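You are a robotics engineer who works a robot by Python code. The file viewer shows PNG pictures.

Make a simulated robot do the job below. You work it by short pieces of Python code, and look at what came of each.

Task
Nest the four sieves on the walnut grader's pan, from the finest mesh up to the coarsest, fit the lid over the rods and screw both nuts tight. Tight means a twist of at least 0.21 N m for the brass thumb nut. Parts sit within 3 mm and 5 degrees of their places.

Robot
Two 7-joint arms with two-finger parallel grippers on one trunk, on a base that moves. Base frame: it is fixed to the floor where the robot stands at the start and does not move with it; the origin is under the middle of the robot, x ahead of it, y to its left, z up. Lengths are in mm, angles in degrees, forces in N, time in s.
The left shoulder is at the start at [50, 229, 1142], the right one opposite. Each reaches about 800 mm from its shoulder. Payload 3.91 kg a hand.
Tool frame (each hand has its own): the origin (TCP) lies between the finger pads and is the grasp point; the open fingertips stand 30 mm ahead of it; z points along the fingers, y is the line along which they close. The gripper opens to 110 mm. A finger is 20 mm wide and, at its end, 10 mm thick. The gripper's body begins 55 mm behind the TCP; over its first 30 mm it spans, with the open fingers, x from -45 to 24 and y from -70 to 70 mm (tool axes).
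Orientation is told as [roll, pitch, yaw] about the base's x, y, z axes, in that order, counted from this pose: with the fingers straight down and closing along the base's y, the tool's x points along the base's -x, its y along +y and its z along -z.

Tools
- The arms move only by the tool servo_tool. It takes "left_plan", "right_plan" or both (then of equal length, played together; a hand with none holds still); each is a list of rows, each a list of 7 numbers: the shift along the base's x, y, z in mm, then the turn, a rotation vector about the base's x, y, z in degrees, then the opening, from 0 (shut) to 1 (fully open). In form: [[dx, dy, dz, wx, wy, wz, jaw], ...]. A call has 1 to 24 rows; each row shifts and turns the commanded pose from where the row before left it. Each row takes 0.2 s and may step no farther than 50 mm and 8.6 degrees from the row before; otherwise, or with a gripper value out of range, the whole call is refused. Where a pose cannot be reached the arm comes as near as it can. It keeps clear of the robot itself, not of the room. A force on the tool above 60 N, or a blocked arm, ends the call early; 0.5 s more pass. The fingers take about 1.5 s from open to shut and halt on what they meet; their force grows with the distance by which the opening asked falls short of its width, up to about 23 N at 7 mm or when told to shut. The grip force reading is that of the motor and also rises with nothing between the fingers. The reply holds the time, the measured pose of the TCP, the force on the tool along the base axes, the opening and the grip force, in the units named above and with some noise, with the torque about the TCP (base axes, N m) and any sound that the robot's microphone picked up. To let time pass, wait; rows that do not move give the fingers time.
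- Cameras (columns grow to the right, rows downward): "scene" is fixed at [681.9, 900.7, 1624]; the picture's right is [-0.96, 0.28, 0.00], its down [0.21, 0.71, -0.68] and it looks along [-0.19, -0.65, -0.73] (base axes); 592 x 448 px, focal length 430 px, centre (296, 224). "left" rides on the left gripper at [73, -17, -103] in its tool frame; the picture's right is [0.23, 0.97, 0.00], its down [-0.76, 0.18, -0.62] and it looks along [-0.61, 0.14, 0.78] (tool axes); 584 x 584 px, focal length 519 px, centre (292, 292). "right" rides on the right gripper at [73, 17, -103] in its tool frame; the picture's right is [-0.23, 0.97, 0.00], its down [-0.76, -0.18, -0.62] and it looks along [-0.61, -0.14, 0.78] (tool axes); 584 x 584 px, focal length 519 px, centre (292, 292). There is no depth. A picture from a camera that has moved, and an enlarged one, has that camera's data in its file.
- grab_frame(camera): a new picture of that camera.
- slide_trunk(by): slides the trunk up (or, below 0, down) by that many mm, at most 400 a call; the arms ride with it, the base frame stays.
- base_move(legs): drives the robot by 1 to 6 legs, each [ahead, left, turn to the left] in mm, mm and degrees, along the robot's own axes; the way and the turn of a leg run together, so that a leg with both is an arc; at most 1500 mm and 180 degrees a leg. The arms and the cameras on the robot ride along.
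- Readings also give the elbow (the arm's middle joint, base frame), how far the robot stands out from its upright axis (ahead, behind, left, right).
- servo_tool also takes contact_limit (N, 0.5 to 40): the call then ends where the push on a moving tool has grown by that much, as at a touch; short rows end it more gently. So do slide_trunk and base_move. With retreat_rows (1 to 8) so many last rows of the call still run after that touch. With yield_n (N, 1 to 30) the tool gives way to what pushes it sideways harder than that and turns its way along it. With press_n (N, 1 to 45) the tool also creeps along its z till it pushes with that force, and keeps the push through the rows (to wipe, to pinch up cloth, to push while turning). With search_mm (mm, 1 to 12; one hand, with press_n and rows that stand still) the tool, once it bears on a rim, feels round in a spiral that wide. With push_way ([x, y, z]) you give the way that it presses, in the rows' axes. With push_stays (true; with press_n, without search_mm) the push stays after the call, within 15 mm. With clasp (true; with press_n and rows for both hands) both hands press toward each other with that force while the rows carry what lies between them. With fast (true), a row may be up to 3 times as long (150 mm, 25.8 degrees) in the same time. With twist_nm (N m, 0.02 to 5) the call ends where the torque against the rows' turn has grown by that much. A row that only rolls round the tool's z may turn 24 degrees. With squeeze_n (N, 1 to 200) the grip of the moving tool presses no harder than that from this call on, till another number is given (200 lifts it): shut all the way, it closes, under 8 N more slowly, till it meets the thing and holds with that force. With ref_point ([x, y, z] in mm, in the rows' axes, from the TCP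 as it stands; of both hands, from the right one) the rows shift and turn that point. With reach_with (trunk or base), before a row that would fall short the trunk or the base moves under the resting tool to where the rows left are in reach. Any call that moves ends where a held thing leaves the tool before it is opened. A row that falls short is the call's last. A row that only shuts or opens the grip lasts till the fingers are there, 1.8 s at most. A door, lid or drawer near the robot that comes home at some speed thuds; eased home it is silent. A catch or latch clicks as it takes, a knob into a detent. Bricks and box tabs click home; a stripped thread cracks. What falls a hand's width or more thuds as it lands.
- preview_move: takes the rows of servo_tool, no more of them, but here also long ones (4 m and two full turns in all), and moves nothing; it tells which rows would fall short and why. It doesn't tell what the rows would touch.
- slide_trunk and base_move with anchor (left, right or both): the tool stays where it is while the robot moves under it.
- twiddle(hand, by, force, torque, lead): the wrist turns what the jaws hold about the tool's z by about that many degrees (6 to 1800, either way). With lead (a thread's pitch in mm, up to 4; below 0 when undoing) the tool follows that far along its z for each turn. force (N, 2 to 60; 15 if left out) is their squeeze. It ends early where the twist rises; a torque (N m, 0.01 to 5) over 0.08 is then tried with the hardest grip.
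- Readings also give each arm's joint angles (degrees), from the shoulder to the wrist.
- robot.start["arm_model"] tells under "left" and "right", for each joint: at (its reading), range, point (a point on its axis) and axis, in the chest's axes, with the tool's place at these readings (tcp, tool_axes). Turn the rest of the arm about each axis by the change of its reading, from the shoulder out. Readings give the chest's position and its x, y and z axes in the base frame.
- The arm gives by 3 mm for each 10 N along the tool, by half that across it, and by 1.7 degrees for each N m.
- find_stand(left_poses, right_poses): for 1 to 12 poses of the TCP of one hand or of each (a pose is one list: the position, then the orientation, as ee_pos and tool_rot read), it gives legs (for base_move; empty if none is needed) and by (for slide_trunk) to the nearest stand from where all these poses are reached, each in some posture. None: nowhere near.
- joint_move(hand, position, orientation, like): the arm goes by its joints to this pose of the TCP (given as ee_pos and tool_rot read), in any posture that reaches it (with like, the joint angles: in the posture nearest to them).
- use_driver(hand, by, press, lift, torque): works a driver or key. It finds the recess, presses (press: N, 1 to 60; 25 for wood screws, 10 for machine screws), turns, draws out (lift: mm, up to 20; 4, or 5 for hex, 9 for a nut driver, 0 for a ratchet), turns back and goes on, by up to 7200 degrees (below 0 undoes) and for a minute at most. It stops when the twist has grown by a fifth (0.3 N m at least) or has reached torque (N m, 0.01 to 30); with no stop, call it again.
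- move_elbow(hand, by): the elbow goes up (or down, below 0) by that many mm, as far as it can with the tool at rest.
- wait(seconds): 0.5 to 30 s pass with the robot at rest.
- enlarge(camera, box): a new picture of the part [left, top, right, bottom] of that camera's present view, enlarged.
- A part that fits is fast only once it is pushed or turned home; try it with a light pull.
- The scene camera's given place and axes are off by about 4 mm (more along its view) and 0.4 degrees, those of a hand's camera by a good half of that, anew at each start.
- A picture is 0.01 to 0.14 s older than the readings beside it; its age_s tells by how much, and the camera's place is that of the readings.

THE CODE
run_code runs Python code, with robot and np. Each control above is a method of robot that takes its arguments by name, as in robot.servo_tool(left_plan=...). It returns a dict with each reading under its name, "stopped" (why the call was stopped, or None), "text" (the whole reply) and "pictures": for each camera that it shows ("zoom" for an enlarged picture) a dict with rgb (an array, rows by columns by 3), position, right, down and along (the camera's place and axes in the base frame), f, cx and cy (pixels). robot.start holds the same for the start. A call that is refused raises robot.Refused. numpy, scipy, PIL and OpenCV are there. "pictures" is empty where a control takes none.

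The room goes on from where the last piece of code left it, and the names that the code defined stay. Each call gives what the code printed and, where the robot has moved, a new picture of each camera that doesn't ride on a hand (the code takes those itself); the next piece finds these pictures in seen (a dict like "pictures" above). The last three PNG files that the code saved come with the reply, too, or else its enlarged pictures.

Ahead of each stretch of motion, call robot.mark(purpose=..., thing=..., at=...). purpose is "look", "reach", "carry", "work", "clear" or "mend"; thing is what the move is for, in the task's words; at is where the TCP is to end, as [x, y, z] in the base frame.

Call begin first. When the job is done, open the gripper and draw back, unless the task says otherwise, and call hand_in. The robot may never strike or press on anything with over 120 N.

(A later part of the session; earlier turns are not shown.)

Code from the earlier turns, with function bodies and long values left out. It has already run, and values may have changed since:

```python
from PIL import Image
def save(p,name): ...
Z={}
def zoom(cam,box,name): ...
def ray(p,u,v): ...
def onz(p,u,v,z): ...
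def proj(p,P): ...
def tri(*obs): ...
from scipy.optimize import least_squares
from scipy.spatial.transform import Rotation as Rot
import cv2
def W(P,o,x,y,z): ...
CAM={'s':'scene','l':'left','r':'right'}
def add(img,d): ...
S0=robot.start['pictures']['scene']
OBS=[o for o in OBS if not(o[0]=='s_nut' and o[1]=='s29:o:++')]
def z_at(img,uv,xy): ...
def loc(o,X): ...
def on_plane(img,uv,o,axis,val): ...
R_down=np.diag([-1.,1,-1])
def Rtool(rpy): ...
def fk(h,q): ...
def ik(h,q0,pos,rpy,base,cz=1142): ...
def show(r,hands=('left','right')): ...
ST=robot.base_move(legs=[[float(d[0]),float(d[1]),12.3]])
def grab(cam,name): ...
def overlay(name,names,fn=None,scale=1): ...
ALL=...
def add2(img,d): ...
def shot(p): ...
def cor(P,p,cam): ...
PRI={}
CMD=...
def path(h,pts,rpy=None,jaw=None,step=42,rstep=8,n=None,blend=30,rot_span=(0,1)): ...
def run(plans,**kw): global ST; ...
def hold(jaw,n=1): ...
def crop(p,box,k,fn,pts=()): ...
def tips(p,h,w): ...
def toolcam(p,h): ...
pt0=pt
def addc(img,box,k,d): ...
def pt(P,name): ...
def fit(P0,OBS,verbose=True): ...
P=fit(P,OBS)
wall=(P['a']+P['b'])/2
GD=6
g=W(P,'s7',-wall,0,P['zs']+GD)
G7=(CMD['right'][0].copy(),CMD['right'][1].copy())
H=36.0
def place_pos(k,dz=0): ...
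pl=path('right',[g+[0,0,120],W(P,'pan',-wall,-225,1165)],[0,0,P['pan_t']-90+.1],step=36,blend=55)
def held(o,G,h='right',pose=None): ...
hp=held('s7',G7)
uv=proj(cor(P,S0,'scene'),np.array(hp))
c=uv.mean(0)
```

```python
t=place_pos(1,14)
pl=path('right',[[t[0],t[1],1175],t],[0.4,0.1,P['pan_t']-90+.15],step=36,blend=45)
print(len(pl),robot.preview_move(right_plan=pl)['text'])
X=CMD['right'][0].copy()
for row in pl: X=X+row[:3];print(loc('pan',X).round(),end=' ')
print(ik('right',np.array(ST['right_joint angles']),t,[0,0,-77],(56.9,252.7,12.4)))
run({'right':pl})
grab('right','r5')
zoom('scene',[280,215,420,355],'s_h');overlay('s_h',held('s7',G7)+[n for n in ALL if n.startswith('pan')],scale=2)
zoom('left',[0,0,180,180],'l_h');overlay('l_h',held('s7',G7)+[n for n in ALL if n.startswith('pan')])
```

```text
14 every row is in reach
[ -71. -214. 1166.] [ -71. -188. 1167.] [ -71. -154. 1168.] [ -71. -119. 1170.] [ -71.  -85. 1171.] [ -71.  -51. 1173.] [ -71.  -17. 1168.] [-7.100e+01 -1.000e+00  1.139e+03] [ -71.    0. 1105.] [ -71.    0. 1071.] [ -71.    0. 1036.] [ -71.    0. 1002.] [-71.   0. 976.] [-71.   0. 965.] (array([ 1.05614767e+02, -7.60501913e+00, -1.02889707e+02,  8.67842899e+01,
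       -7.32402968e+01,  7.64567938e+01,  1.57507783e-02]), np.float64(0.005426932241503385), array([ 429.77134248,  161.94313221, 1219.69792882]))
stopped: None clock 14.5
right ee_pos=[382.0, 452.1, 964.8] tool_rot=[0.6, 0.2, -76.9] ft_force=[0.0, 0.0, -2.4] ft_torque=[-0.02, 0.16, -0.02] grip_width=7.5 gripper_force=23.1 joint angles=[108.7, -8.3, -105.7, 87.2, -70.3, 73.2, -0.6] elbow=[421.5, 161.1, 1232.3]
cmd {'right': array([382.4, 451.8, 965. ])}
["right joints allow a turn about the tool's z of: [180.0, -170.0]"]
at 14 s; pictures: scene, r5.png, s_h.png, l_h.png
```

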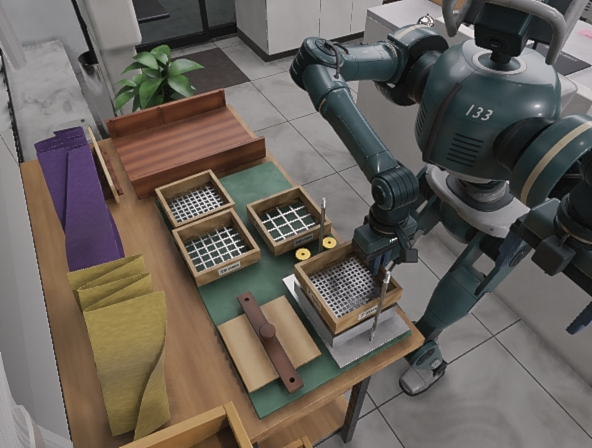

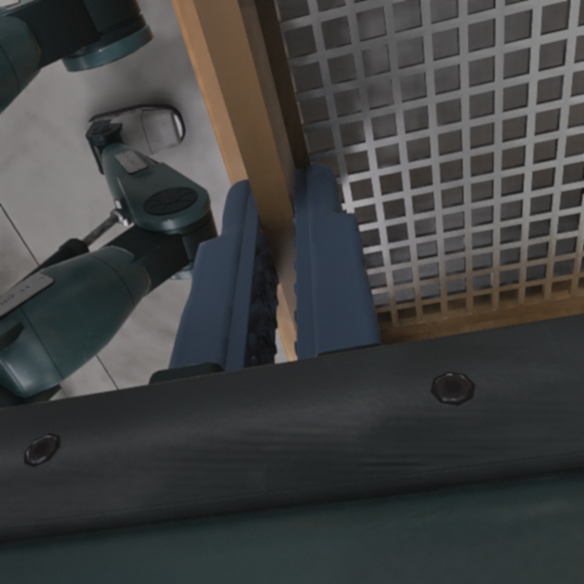

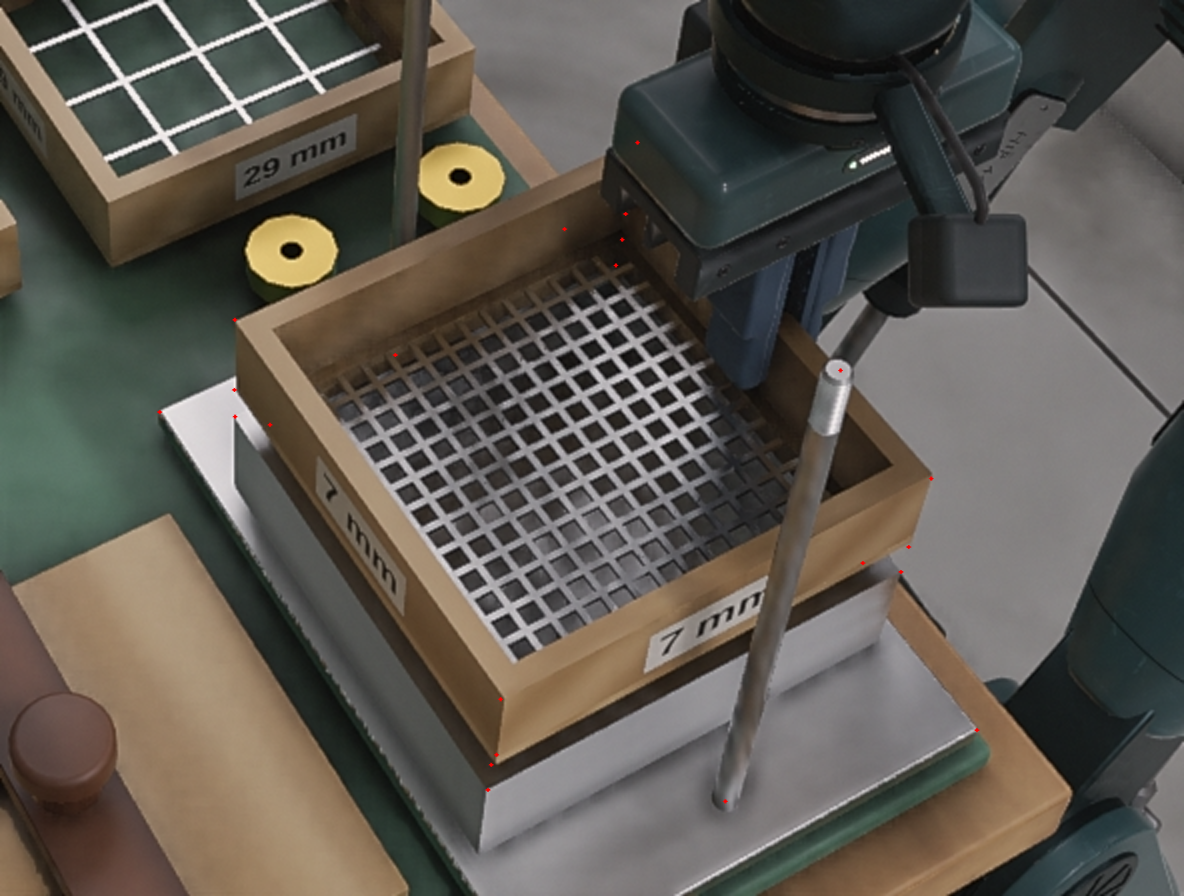

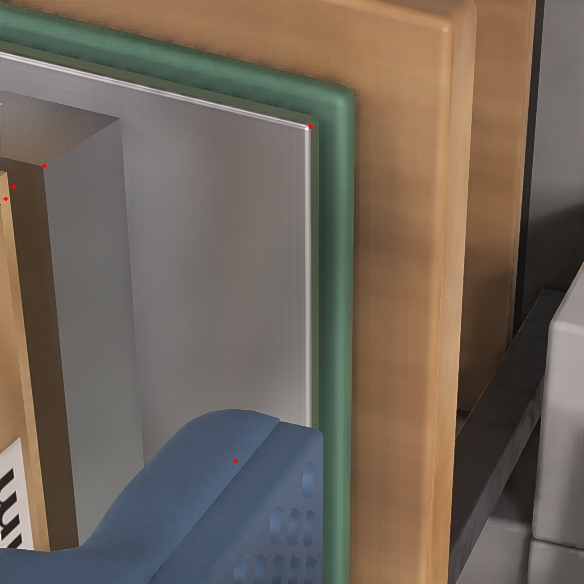

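```python
zt=CMD['right'][0][2]-GD
for uv,z in[((236,319),zt),((931,477),zt),((505,697),zt),((497,768),zt-H),((911,547),zt-H),((488,790),P['zp']),((901,572),P['zp']),((235,417),P['zp'])]:
    print(on_plane('s_h',((uv[0]+.5)/2-.5,(uv[1]+.5)/2-.5),'pan',2,z))
print(on_plane('l_h',(7,174),'pan',2,zt-H),on_plane('l_h',(49,545),'pan',2,zt-H),on_plane('l_h',(44,166),'pan',2,P['zp']),on_plane('l_h',(77,540),'pan',2,P['zp']))
a=cv2.cvtColor(np.asarray(Z['r3']['rgb']).astype(np.uint8),cv2.COLOR_RGB2GRAY);b=cv2.cvtColor(np.asarray(Z['r5']['rgb']).astype(np.uint8),cv2.COLOR_RGB2GRAY)
Image.fromarray(cv2.resize(np.dstack([a,b,b])[:380,150:],None,fx=2.5,fy=2.5)).save('a.png')
zoom('left',[0,20,100,120],'l_h2')
```

```text
[ 74.1 -75.1 959. ]
[-75.2  74.5 959. ]
[ 72.9  74.6 959. ]
[ 73.7  76.4 923. ]
[-75.3  75.4 923. ]
[ 74.8  75.1 909. ]
[-74.8  75.1 909. ]
[ 74.9 -74.5 909. ]
[-76.6  73.9 923. ] [  1.5  74.2 923. ] [-74.8  74.8 909. ] [  7.   74.2 909. ]
at 14 s; pictures: a.png, l_h2.png
```

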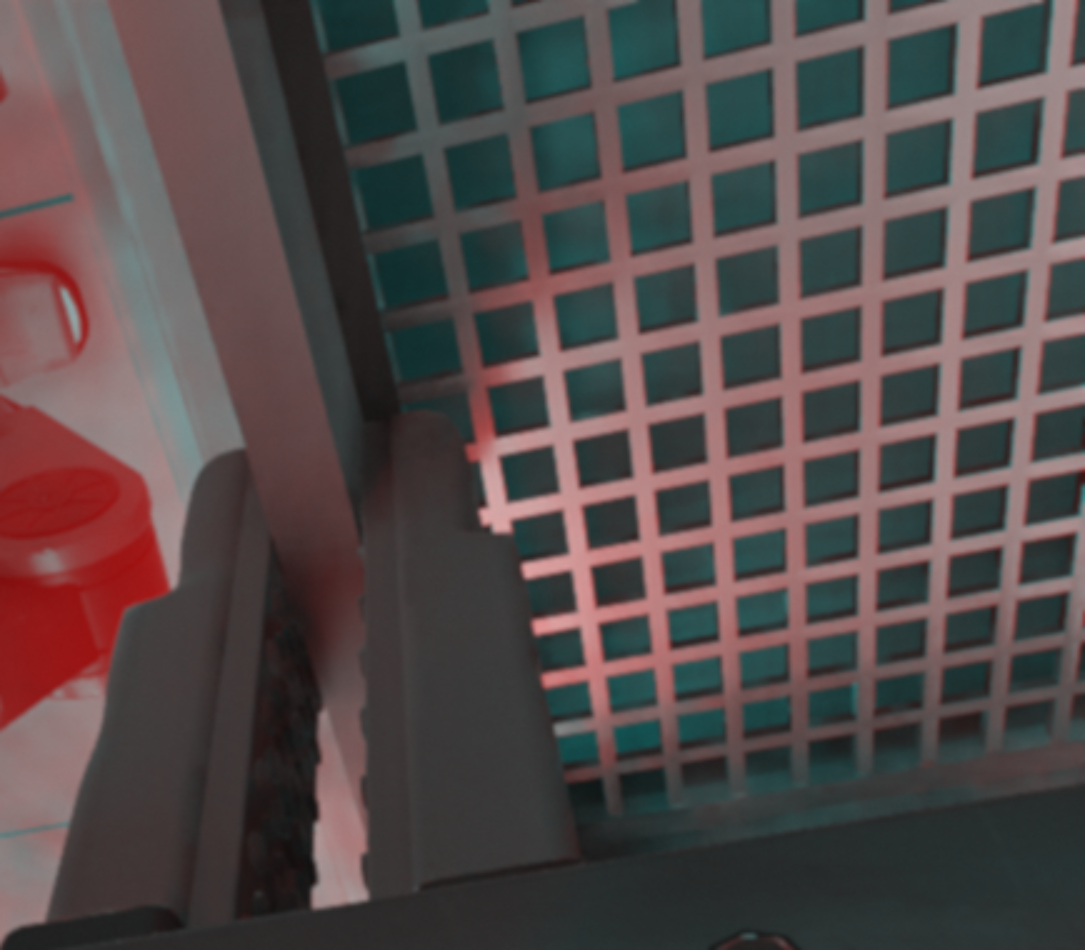

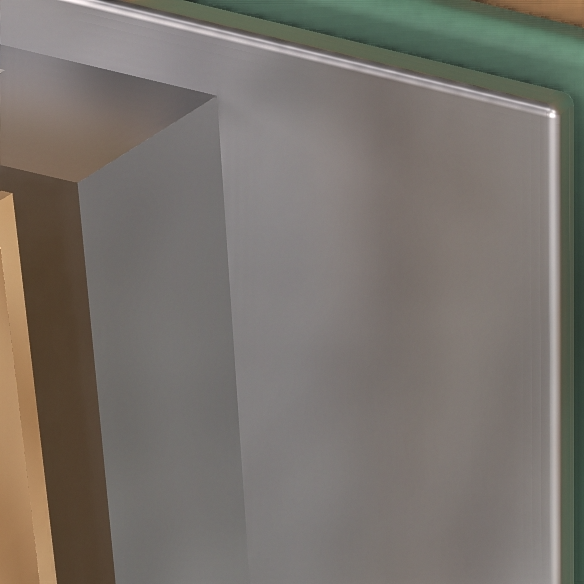

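```python
def panv(x,y,z=0): return W(P,'pan',x,y,z)-W(P,'pan',0,0,0)
OFF=panv(0.9,0.3)
RP=[0.25,0.0,P['pan_t']-90-.1]
a=place_pos(1,8)+OFF
pl=path('right',[a],RP,n=1)+[[0,0,-2.5,0,0,0,0]]*4
run({'right':pl},contact_limit=5)
print(place_pos(1))
zoom('scene',[280,215,420,355],'s_h');zoom('left',[0,0,180,180],'l_h');
```

```text
stopped: stopped in row 3 (right hand): the force on the tool changed by as much as was asked; the commanded pose now lies on the row's line, as far along as the tool got clock 15.6
right ee_pos=[383.5, 451.6, 957.5] tool_rot=[0.2, 0.1, -77.4] ft_force=[-0.3, -0.2, -3.0] ft_torque=[-0.05, 0.15, 0.02] grip_width=7.5 gripper_force=22.9 joint angles=[108.0, -8.7, -106.3, 86.7, -70.6, 72.9, -0.3] elbow=[424.9, 166.2, 1230.2]
cmd {'right': array([383.5, 451.6, 957.5])}
["right joints allow a turn about the tool's z of: [180.0, -170.0]", "stopped in row 3 (right hand): the force on the tool changed by as much as was asked; the commanded pose now lies on the row's line, as far along as the tool got"]
[382.37115933 451.77788487 951.02760911]
at 16 s; pictures: scene, s_h.png, l_h.png
```

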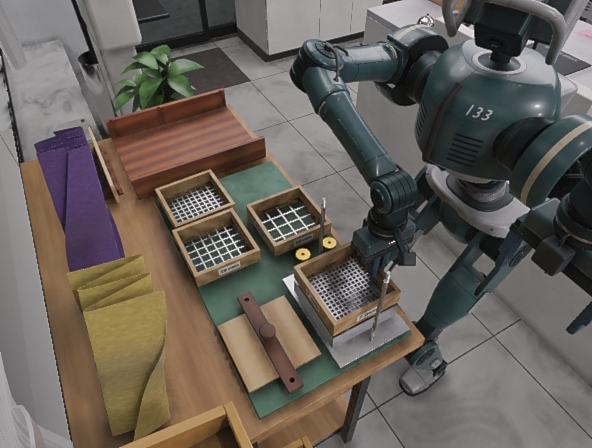

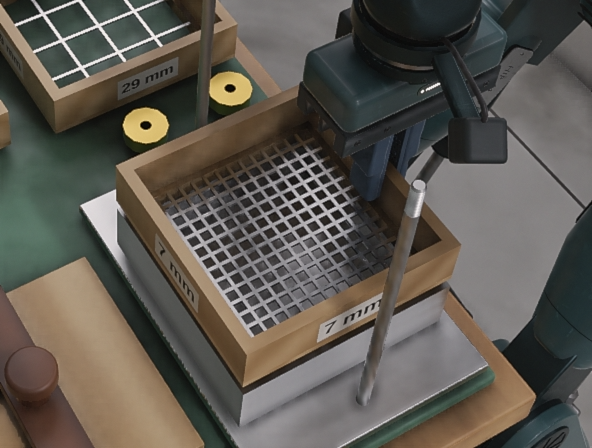

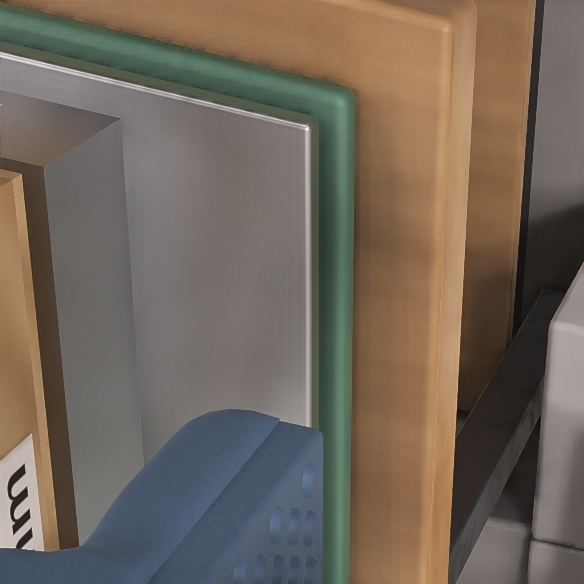

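```python
def zoom_at(cam,X,name,half=None,ref=None):
    ref=ref or robot.grab_frame(camera=cam)['pictures'][cam]
    c=proj(cor(P,ref,cam),X);hh,ww=ref['rgb'].shape[:2]
    hx,hy=half or (ww/12,hh/12)
    l=int(np.clip(c[0]-hx,0,ww-2*hx));t=int(np.clip(c[1]-hy,0,hh-2*hy))
    box=[l,t,l+int(round(2*hx)),t+int(round(2*hy))]
    ps=[robot.enlarge(camera=cam,box=box)['pictures']['zoom'] for _ in range(3)]
    p=dict(ps[0]);p['rgb']=np.mean([q['rgb'] for q in ps],0);Z[name]=p;return p
def around(name,X,r,k):
    p=Z[name];c=proj(cor(P,p,CAM[name[0]]),X);x0,y0=max(int(c[0]-r),0),max(int(c[1]-r),0)
    im=np.zeros((2*r,2*r,3),np.uint8);s=np.asarray(p['rgb']).astype(np.uint8)[y0:y0+2*r,x0:x0+2*r];im[:s.shape[0],:s.shape[1]]=s
    return cv2.resize(im,None,fx=k,fy=k,interpolation=cv2.INTER_CUBIC),(x0,y0)
ims=[]
for i,s in enumerate(('+-','++','-+')):
    zoom_at('scene',pt(P,'pan:o:'+s),f's_c{i}');im,o=around(f's_c{i}',pt(P,'pan:o:'+s),80,4);ims.append(im);print(o)
zoom_at('left',pt(P,'pan:o:-+'),'l_c');im,o=around('l_c',pt(P,'pan:o:-+'),160,2);ims.append(im);print(o)
Image.fromarray(np.vstack([np.hstack(ims[:2]),np.hstack(ims[2:])])).save('a.png')
grab('right','r6');
```

```text
(220, 147)
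(217, 143)
(220, 143)
(0, 136)
at 16 s; pictures: a.png, r6.png
```

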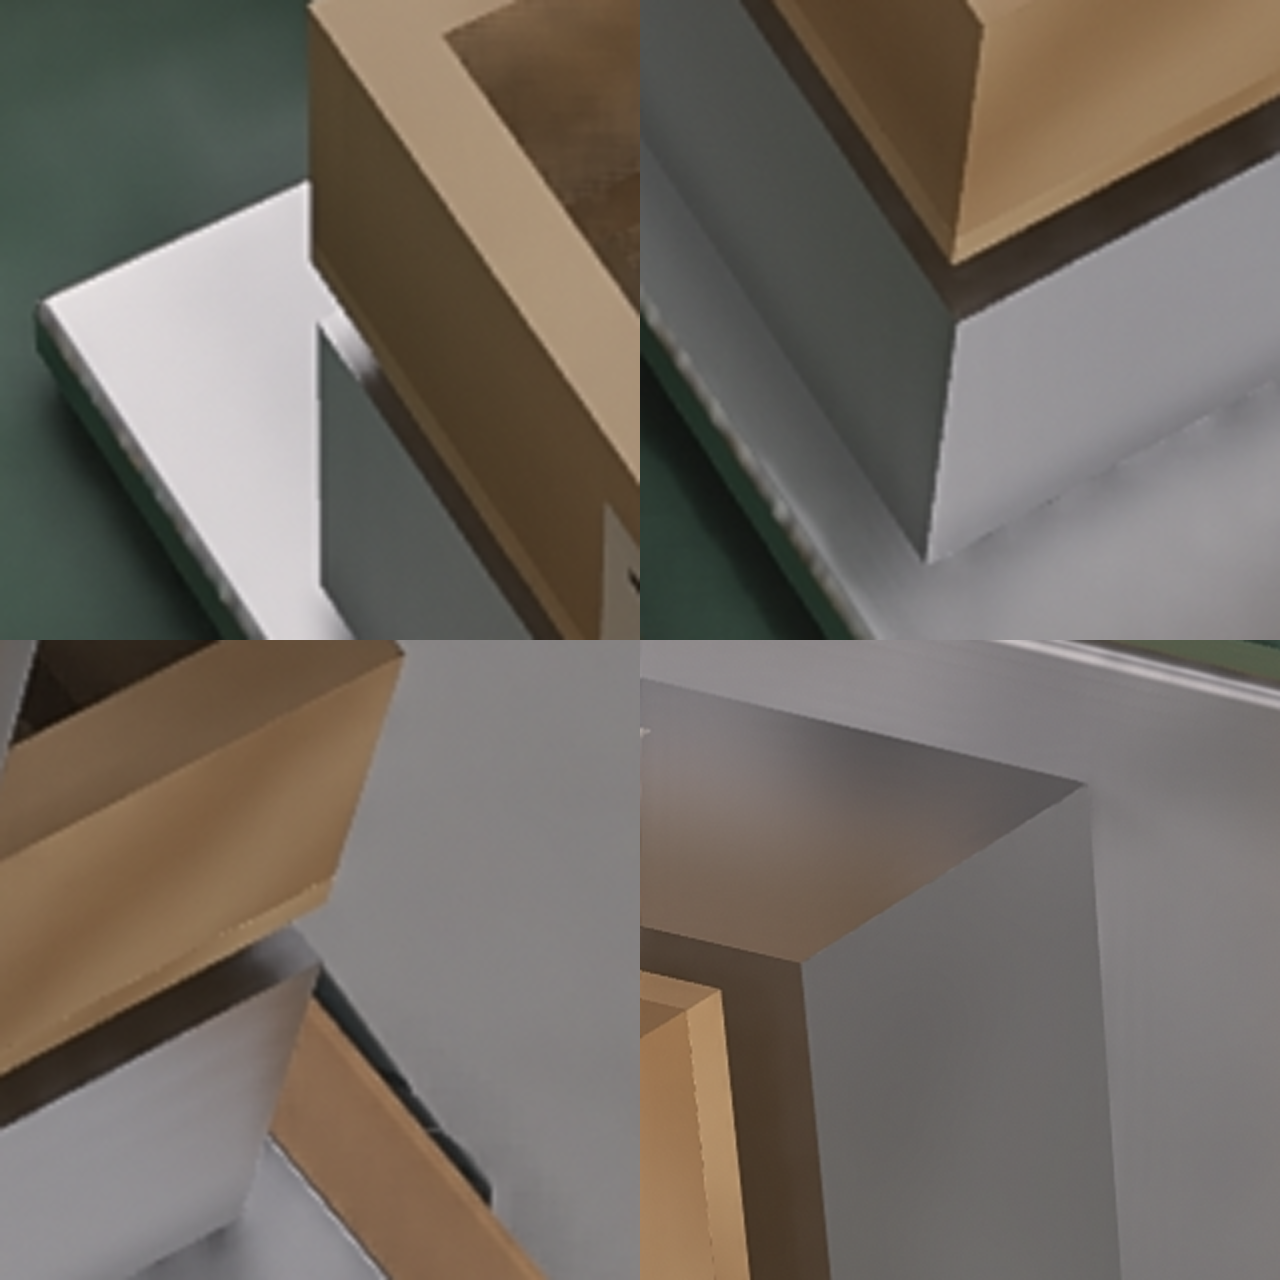

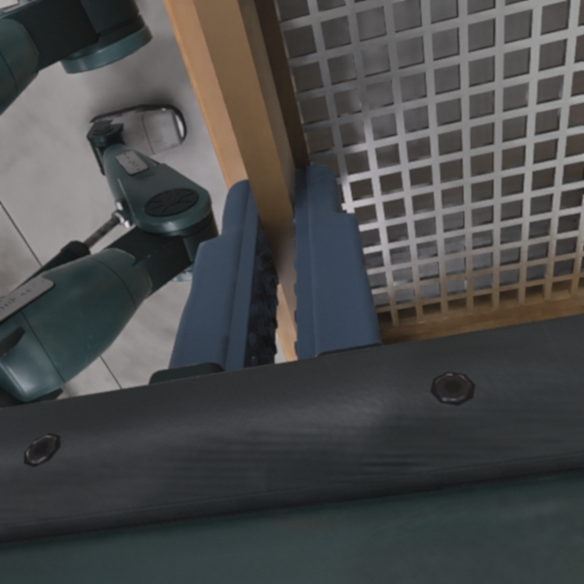

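```python
def relfit(obs,zlow,tilt_sd=.15):
    # obs: (img, sign string, pixel difference upper-lower in that image)
    def res(x):
        R=Rot.from_rotvec(np.radians(x[3:])).as_matrix();out=[]
        for img,sg,d in obs:
            s=np.array([1 if c=='+' else -1 for c in sg]+[0])*P['a'];c=cor(P,Z[img],CAM[img[0]]);u=R@s+x[:3]
            out+=list((proj(c,W(P,'pan',u[0],u[1],zlow+u[2]))-proj(c,W(P,'pan',s[0],s[1],zlow))-d)/.5)
        return np.r_[out,x[3]/tilt_sd,x[4]/tilt_sd]
    s=least_squares(res,np.zeros(6));print('dx dy dz rx ry rz',s.x.round(2),'sd',np.sqrt(np.diag(np.linalg.inv(s.jac.T@s.jac))).round(2),s.fun.round(1));return s.x
x=relfit([('s_c0','+-',np.array([-6,-62])/4),('s_c1','++',np.array([-5,-58])/4),('s_c2','-+',np.array([8,-60])/4),('l_c','-+',np.array([-81,26])/2)],P['zp'])
```

```text
dx dy dz rx ry rz [-0.24 -1.39  6.91 -0.05  0.08 -0.09] sd [0.11 0.11 0.21 0.11 0.11 0.07] [ 0.5  0.2  0.8 -0.6 -0.8  0.7 -0.1  0.1 -0.3  0.5]
at 16 s; pictures: none, as the robot has not moved
```

```python
d=panv(0.2,1.3)
pl=[[float(d[0]),float(d[1]),0,0,0,0.05,0],[0,0,-1,0,0,0,0]]+[[0,0,-2.5,0,0,0,0]]*3
run({'right':pl},contact_limit=5)
zoom('scene',[280,215,420,355],'s_h');zoom('left',[0,0,180,180],'l_h');
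```

```text
stopped: stopped in row 5 (right hand): the force on the tool changed by as much as was asked; the commanded pose now lies on the row's line, as far along as the tool got clock 17.5
right ee_pos=[383.5, 452.5, 952.5] tool_rot=[0.2, 0.1, -77.4] ft_force=[0.1, 0.4, -1.9] ft_torque=[-0.05, 0.16, -0.03] grip_width=7.5 gripper_force=22.8 joint angles=[107.4, -9.0, -106.8, 86.5, -71.1, 72.4, -0.1] elbow=[427.5, 162.7, 1226.7]
cmd {'right': array([383.5, 452.5, 952.5])}
["right joints allow a turn about the tool's z of: [180.0, -170.0]", "stopped in row 5 (right hand): the force on the tool changed by as much as was asked; the commanded pose now lies on the row's line, as far along as the tool got"]
at 18 s; pictures: scene, s_h.png, l_h.png
```

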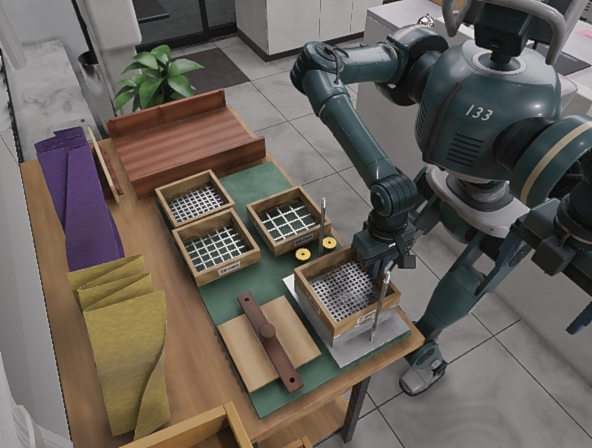

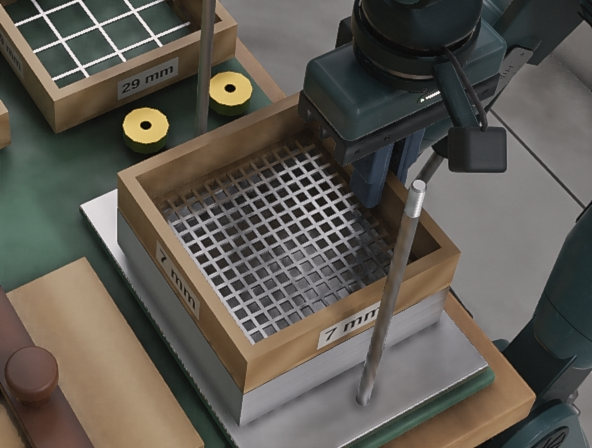

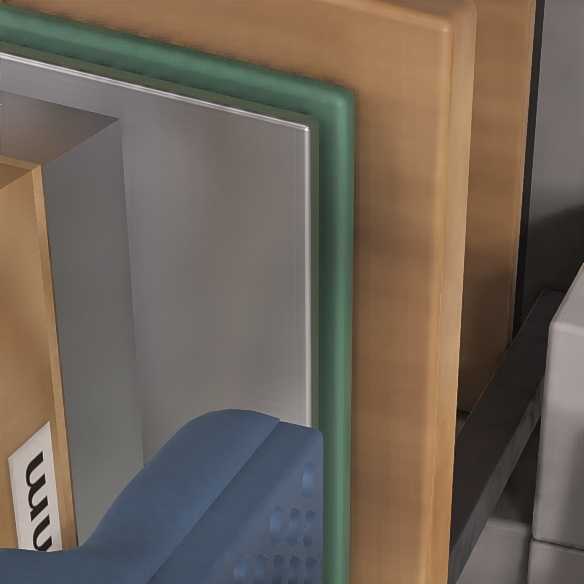

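```python
def fl(v): return [float(a) for a in v]
def release_and_next(prev,o,label,jaw=0.3):
    c=CMD['right'][0]
    robot.mark(purpose='clear',thing=prev,at=fl([c[0],c[1],1145]))
    run({'right':[[0,0,-0.7,0,0,0,0]]+hold(jaw)})
    g=W(P,o,-wall,0,P['zs']+GD)
    robot.mark(purpose='reach',thing=label,at=fl(g))
    pl=path('right',[[c[0],c[1],1145],W(P,'pan',-60,-135,1145),g+[0,0,130],g+[0,0,54]],[0.05,0.1,P[o+'_t']-90+.1],jaw=jaw,blend=60)
    pv=robot.preview_move(right_plan=pl)['text'];print(len(pl),pv)
    X=CMD['right'][0].copy()
    for row in pl: X=X+row[:3];print(loc('pan',X).round().astype(int),end=' ')
    if 'every row' in pv: run({'right':pl})
release_and_next('7 mm sieve','s12','12 mm sieve')
grab('right','r7');overlay('r7',ALL,scale=2)
zoom('scene',[280,215,420,355],'s_k1');
```

```text
stopped: None clock 18.4
right ee_pos=[382.7, 452.3, 950.6] tool_rot=[0.2, 0.1, -77.4] ft_force=[-0.6, -0.3, -0.4] ft_torque=[0.0, 0.04, 0.01] grip_width=32.6 gripper_force=0.0 joint angles=[107.2, -9.1, -106.9, 86.5, -71.2, 72.3, -0.2] elbow=[425.7, 167.3, 1224.8]
cmd {'right': array([383.5, 452.5, 951.8])}
["right joints allow a turn about the tool's z of: [180.0, -170.0]"]
19 every row is in reach
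[-69   0 966] [-69   0 997] [ -69    0 1038] [ -69    0 1079] [ -69   -7 1119] [ -67  -39 1143] [ -64  -80 1145] [ -57 -121 1142] [ -45 -160 1134] [ -28 -195 1123] [  -9 -230 1110] [  10 -264 1097] [  28 -299 1084] [  47 -333 1071] [  66 -368 1058] [  83 -401 1040] [  94 -420 1007] [  94 -421  976] [  94 -421  962] stopped: None clock 22.7
right ee_pos=[634.4, 79.7, 959.9] tool_rot=[0.0, 0.3, -75.7] ft_force=[-0.2, -0.2, 0.8] ft_torque=[-0.01, -0.01, 0.0] grip_width=32.6 gripper_force=0.0 joint angles=[101.0, 47.9, -105.2, 83.7, -81.7, 83.8, -57.5] elbow=[415.9, -123.9, 1178.9]
cmd {'right': array([636.1,  78.1, 962.2])}
["right joints allow a turn about the tool's z of: [230.0, -110.0]"]
at 23 s; pictures: scene, r7.png, s_k1.png
```

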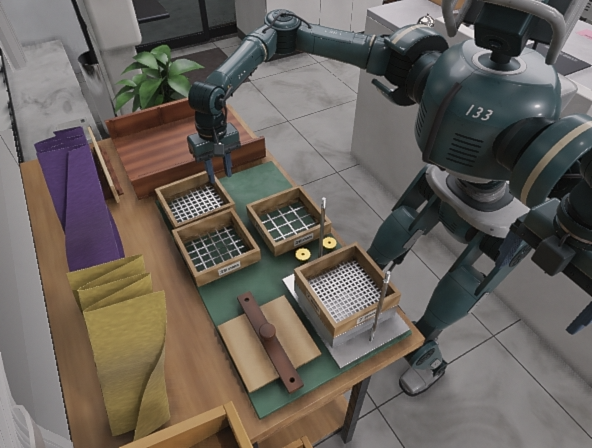

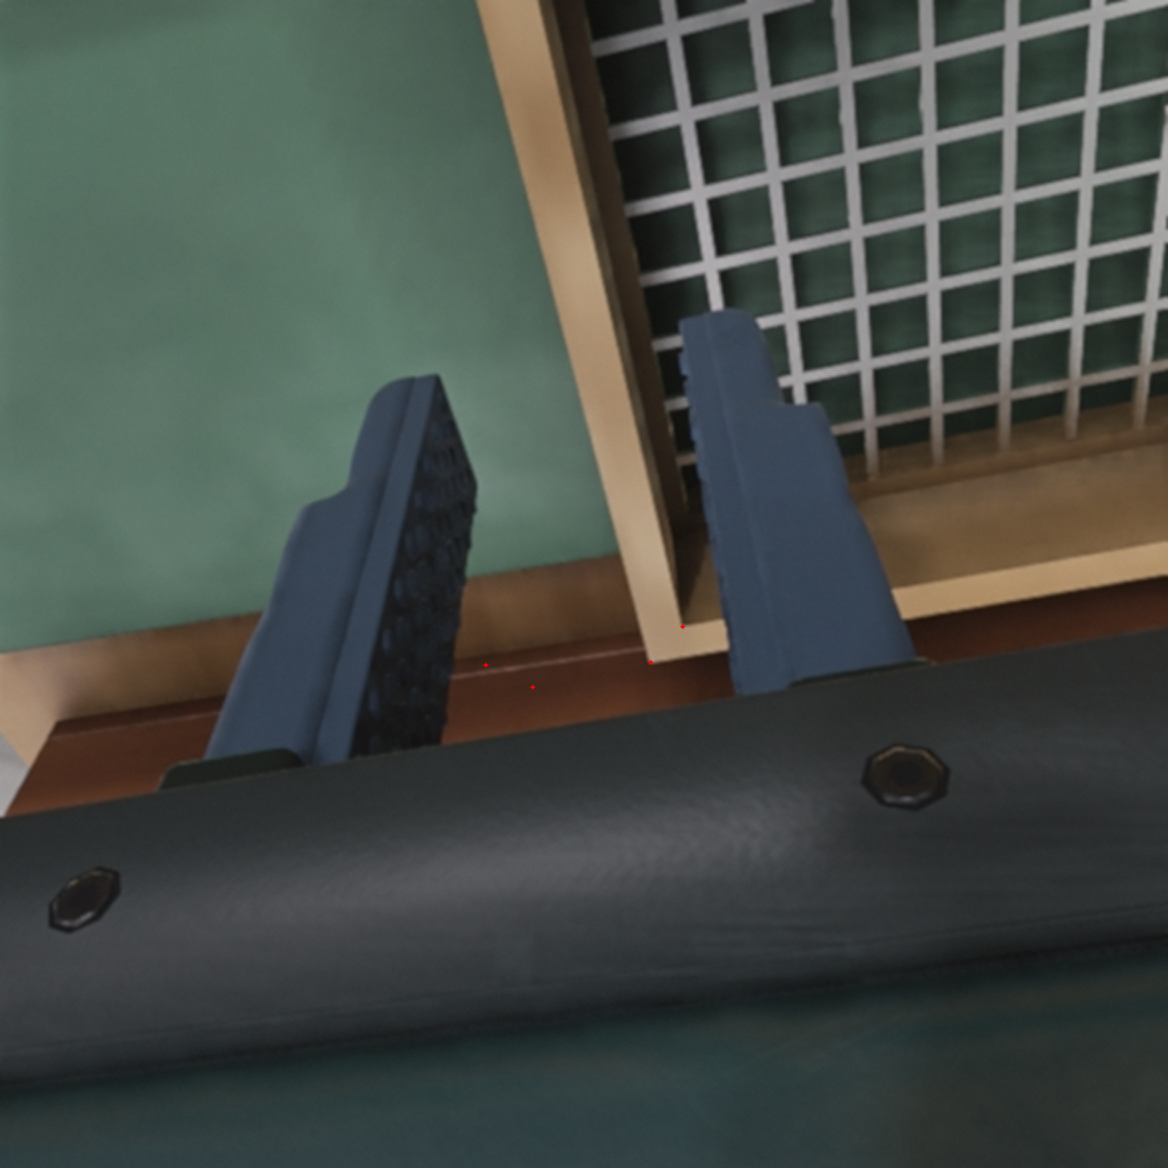

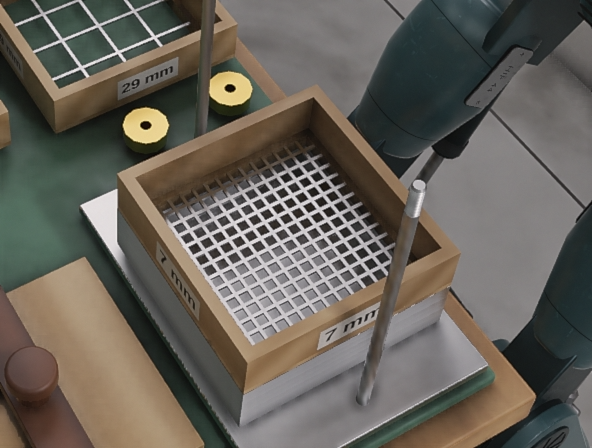

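```python
def campose(p,h):
    t=toolcam(p,h);A=np.array([p['right'],p['down'],p['along']]).T;B=np.array([t['right'],t['down'],t['along']]).T
    R=Rot.from_matrix(A@B.T).as_matrix();return np.array(p['position'])-R@t['position'],R
def rpy(R): return Rot.from_matrix(R@R_down.T).as_euler('xyz',degrees=True)
def est(h,w=0.7):
    p=robot.grab_frame(camera=h)['pictures'][h];pc,Rc=campose(p,h)
    pm=(pc+np.array(ST[h+'_ee_pos']))/2;Rm=Rot.from_matrix([Rc,Rtool(ST[h+'_tool_rot'])]).mean().as_matrix()
    print('cam',pc.round(1),rpy(Rc).round(2),'read',ST[h+'_ee_pos'],ST[h+'_tool_rot'],'cmd',CMD[h][0].round(1),rpy(CMD[h][1]).round(2))
    CMD[h]=[w*pm+(1-w)*CMD[h][0],Rot.from_matrix([Rm,CMD[h][1]]).mean([w,1-w]).as_matrix()]
    return pm,Rm
print('r2',campose(Z['r2'],'right')[0],'r3',campose(Z['r3'],'right')[0],'r5',campose(Z['r5'],'right')[0],'r6',campose(Z['r6'],'right')[0])
est('right',.8)
add2('r7',{'s12:i:--':(682,626),'s12:o:--':(649,663),'s12:i:--|s12:i:-+':(540,2),'s12:o:--|s12:o:-+':(476,2),'s12:i:--|s12:i:+-':(1165,543),'s12:o:--|s12:o:+-':(1165,576)})
P=fit(P,OBS,False)
g=W(P,'s12',-wall,0,P['zs']+GD);print(g,P['s12_t'],place_pos(1))
run({'right':path('right',[g],[0,0,P['s12_t']-90],jaw=0.25,step=22)+hold(0)+hold(0)})
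est('right',.5)
G12=(CMD['right'][0].copy(),CMD['right'][1].copy())
grab('right','r8');
```

```text
r2 [464.9869054   37.49455047 963.18997431] r3 [466.86752023  37.75138645 908.04377828] r5 [380.60846503 451.35458371 964.69254688] r6 [384.86394653 451.58450429 959.27249298]
cam [633.7  78.  960.5] [ 3.000e-02  1.900e-01 -7.577e+01] read [634.4, 79.7, 959.9] [0.0, 0.3, -75.7] cmd [636.1  78.1 962.2] [ 5.000e-02  1.000e-01 -7.561e+01]
[635.9463447   78.07589702 908.35008494] 14.267049378146009 [382.33037505 451.72637527 951.13450275]
stopped: None clock 24.8
right ee_pos=[636.9, 78.0, 908.7] tool_rot=[-0.2, -0.2, -75.7] ft_force=[-0.8, -0.2, 0.9] ft_torque=[0.01, -0.05, 0.0] grip_width=7.4 gripper_force=23.3 joint angles=[96.2, 46.6, -107.8, 82.1, -83.9, 77.7, -57.7] elbow=[419.8, -119.4, 1164.3]
cmd {'right': array([635.9,  78.1, 908.4])}
["right joints allow a turn about the tool's z of: [230.0, -110.0]"]
cam [638.4  79.1 908.5] [ -0.12  -0.12 -75.73] read [636.9, 78.0, 908.7] [-0.2, -0.2, -75.7] cmd [635.9  78.1 908.4] [  0.     0.   -75.73]
at 25 s; pictures: scene, r8.png
```

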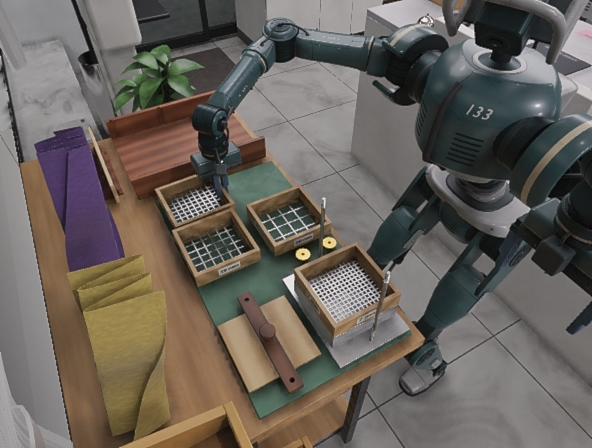

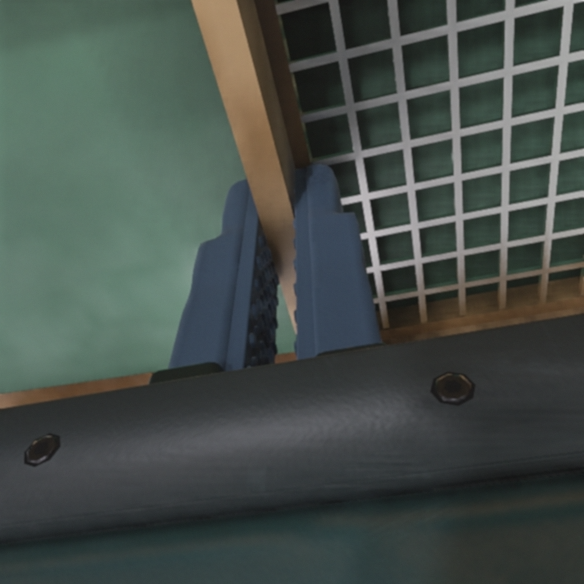

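```python
def corner_views(zl):
    ims=[];offs={}
    for i,s in enumerate(((1,-1),(1,1),(-1,1))):
        X=W(P,'pan',s[0]*P['a'],s[1]*P['a'],zl)
        zoom_at('scene',X,f's_c{i}');im,o=around(f's_c{i}',X,50,4);ims.append(im)
    Image.fromarray(np.hstack(ims)).save('a.png')
def carry(k,label,dz=11):
    g=CMD['right'][0];t=place_pos(k,dz)+OFF
    robot.mark(purpose='carry',thing=label,at=fl(place_pos(k)))
    gl=loc('pan',g)
    pl=path('right',[g+[0,0,130],W(P,'pan',-wall+(gl[0]+wall)*.45,-235,1168),[t[0],t[1],1178],t],[0.25,0,P['pan_t']-90-.05],step=38,blend=50)
    pv=robot.preview_move(right_plan=pl)['text'];print(len(pl),pv)
    X=CMD['right'][0].copy();ok=True
    for row in pl:
        X=X+row[:3];l=loc('pan',X);print(l.round().astype(int),end=' ')
        if -195<l[1]<-14 and l[2]<1150: ok=False
    if 'every row' in pv and ok: run({'right':pl})
    else: print('NOT RUN')
OFF=panv(0.8,0.6)
carry(2,'12 mm sieve')
corner_views(P['zp']+H)
zoom('scene',[280,195,420,335],'s_h');zoom('left',[0,0,180,180],'l_h');
```

```text
23 every row is in reach
[  95 -420  921] [  95 -420  948] [  95 -420  984] [  93 -416 1020] [  84 -399 1051] [  71 -372 1072] [  58 -345 1091] [  44 -317 1111] [  31 -289 1130] [  17 -261 1149] [   4 -230 1163] [  -8 -197 1169] [ -19 -162 1171] [ -30 -127 1173] [ -41  -93 1174] [ -52  -58 1176] [ -62  -24 1173] [ -69   -2 1147] [ -70    1 1110] [ -70    1 1074] [ -70    1 1038] [ -70    1 1010] [-70   1 998] stopped: None clock 29.8
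right ee_pos=[382.5, 452.7, 998.2] tool_rot=[0.3, -0.1, -76.8] ft_force=[0.3, -0.8, -1.5] ft_torque=[-0.03, 0.12, 0.02] grip_width=7.4 gripper_force=22.9 joint angles=[112.1, -8.1, -103.3, 85.8, -66.6, 76.4, -2.4] elbow=[419.0, 157.1, 1252.3]
cmd {'right': array([383. , 452.5, 998.1])}
["right joints allow a turn about the tool's z of: [190.0, -170.0]"]
at 30 s; pictures: scene, a.png, s_h.png, l_h.png
```

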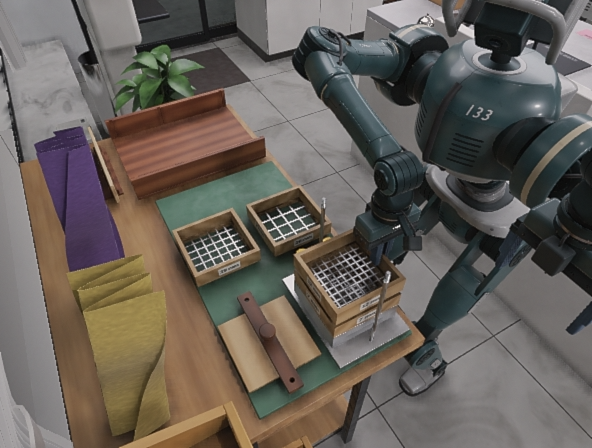

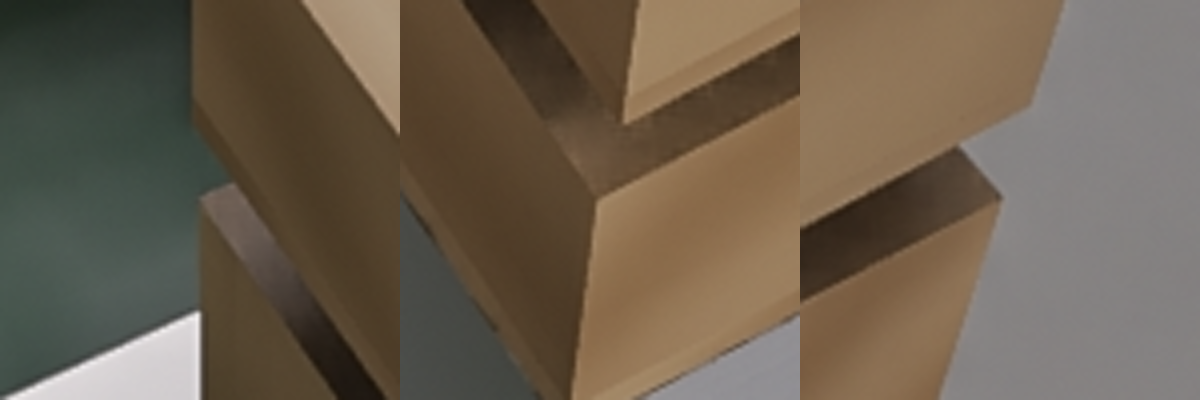

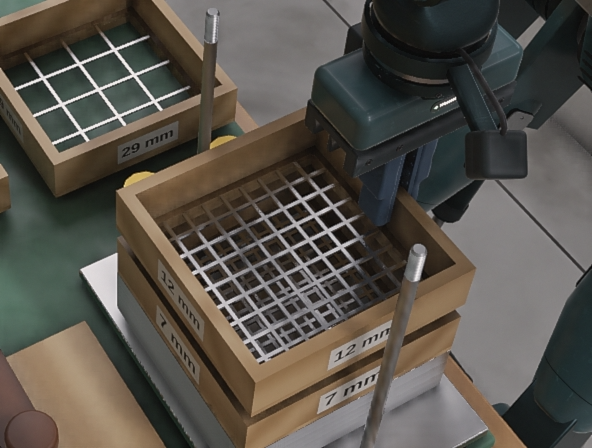

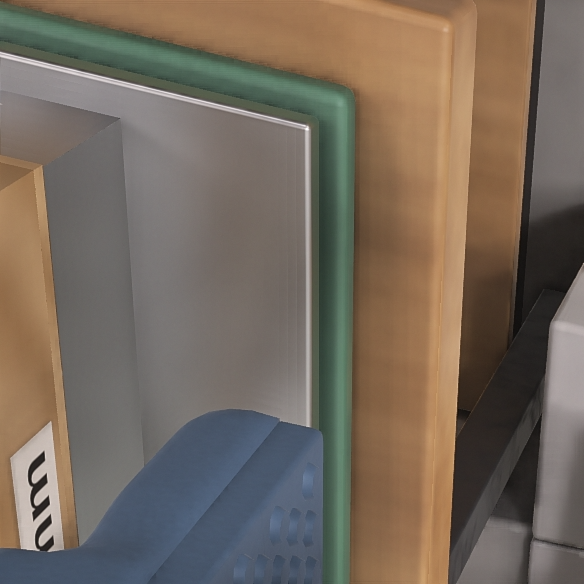

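```python
def relfit(obs,zlow,dz,tilt_sd=.15,dz_sd=.5):
    def res(x):
        R=Rot.from_rotvec(np.radians(x[3:])).as_matrix();out=[]
        for img,sg,d in obs:
            s=np.array([1 if c=='+' else -1 for c in sg]+[0])*P['a'];c=cor(P,Z[img],CAM[img[0]]);u=R@s+x[:3]
            out+=list((proj(c,W(P,'pan',u[0],u[1],zlow+u[2]))-proj(c,W(P,'pan',s[0],s[1],zlow))-d)/.5)
        return np.r_[out,x[3]/tilt_sd,x[4]/tilt_sd,(x[2]-dz)/dz_sd]
    s=least_squares(res,np.zeros(6));print('dx dy dz rx ry rz',s.x.round(2),'sd',np.sqrt(np.diag(np.linalg.inv(s.jac.T@s.jac))).round(2),s.fun.round(1));return s.x
def rel3(d0,d1,d2,k,dz=11): return relfit([('s_c0','+-',np.array(d0)/4),('s_c1','++',np.array(d1)/4),('s_c2','-+',np.array(d2)/4)],P['zp']+H*(k-1),dz)
x=rel3((-9,-72),(26,-72),(29,-93),2)
est('right',0)
grab('right','r9')
def cmp(n1,n2):
    a,b=[cv2.cvtColor(np.asarray(Z[n]['rgb']).astype(np.uint8),cv2.COLOR_RGB2GRAY) for n in(n1,n2)]
    Image.fromarray(cv2.resize(np.dstack([a,b,b])[:380,150:],None,fx=2.5,fy=2.5)).save('a.png')
cmp('r8','r9')
```

```text
dx dy dz rx ry rz [ 0.27  0.13 11.6  -0.03 -0.02  0.7 ] sd [0.21 0.23 0.4  0.11 0.11 0.07] [ 1.2  0.5 -0.  -0.  -1.1 -0.1 -0.2 -0.2  1.2]
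cam [382.4 452.2 998.3] [  0.22  -0.17 -76.85] read [382.5, 452.7, 998.2] [0.3, -0.1, -76.8] cmd [383.  452.5 998.1] [  0.25   0.   -77.29]
at 30 s; pictures: r9.png, a.png
```

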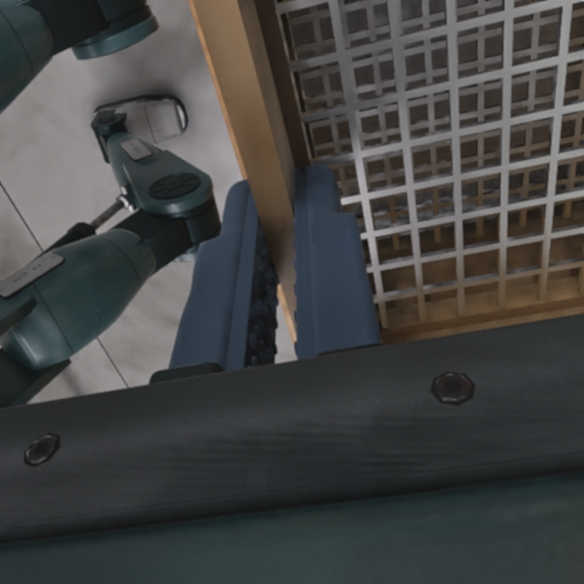

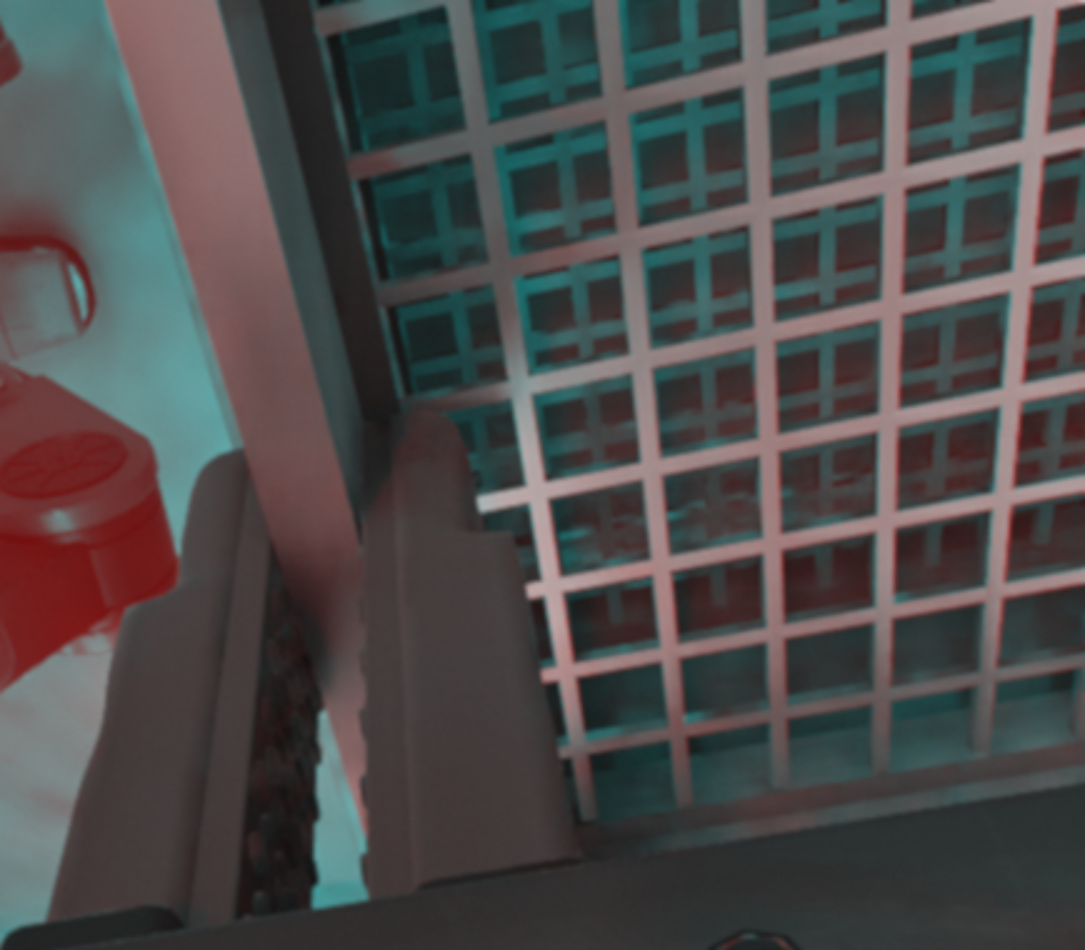

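```python
def seat(x,gain=.8,extra=1.5):
    th=-x[5]*gain;d=panv(-x[0],-x[1]-np.radians(th)*wall)
    pl=[[float(d[0]),float(d[1]),-2,0,0,float(th),0],[0,0,-1.5,0,0,0,0]]+[[0,0,-float(x[2]-3.5+extra)/4,0,0,0,0]]*4
    z0=CMD['right'][0].copy()
    run({'right':pl},contact_limit=5)
    if ST['stopped']:
        CMD['right'][0][:2]=(z0+d)[:2]
    print('sank',z0[2]-ST['right_ee_pos'][2])
seat(x)
corner_views(P['zp']+H)
zoom('scene',[280,195,420,335],'s_h');
```

```text
stopped: None clock 31.2
right ee_pos=[380.9, 453.7, 988.4] tool_rot=[0.4, -0.1, -77.5] ft_force=[0.6, 0.3, 1.7] ft_torque=[-0.28, 0.03, 0.0] grip_width=7.4 gripper_force=23.4 joint angles=[111.2, -8.5, -104.3, 86.1, -67.5, 75.2, -1.1] elbow=[419.9, 163.1, 1244.0]
cmd {'right': array([382.6, 453. , 985. ])}
["right joints allow a turn about the tool's z of: [190.0, -170.0]"]
sank 9.734502746720636
at 31 s; pictures: scene, a.png, s_h.png
```

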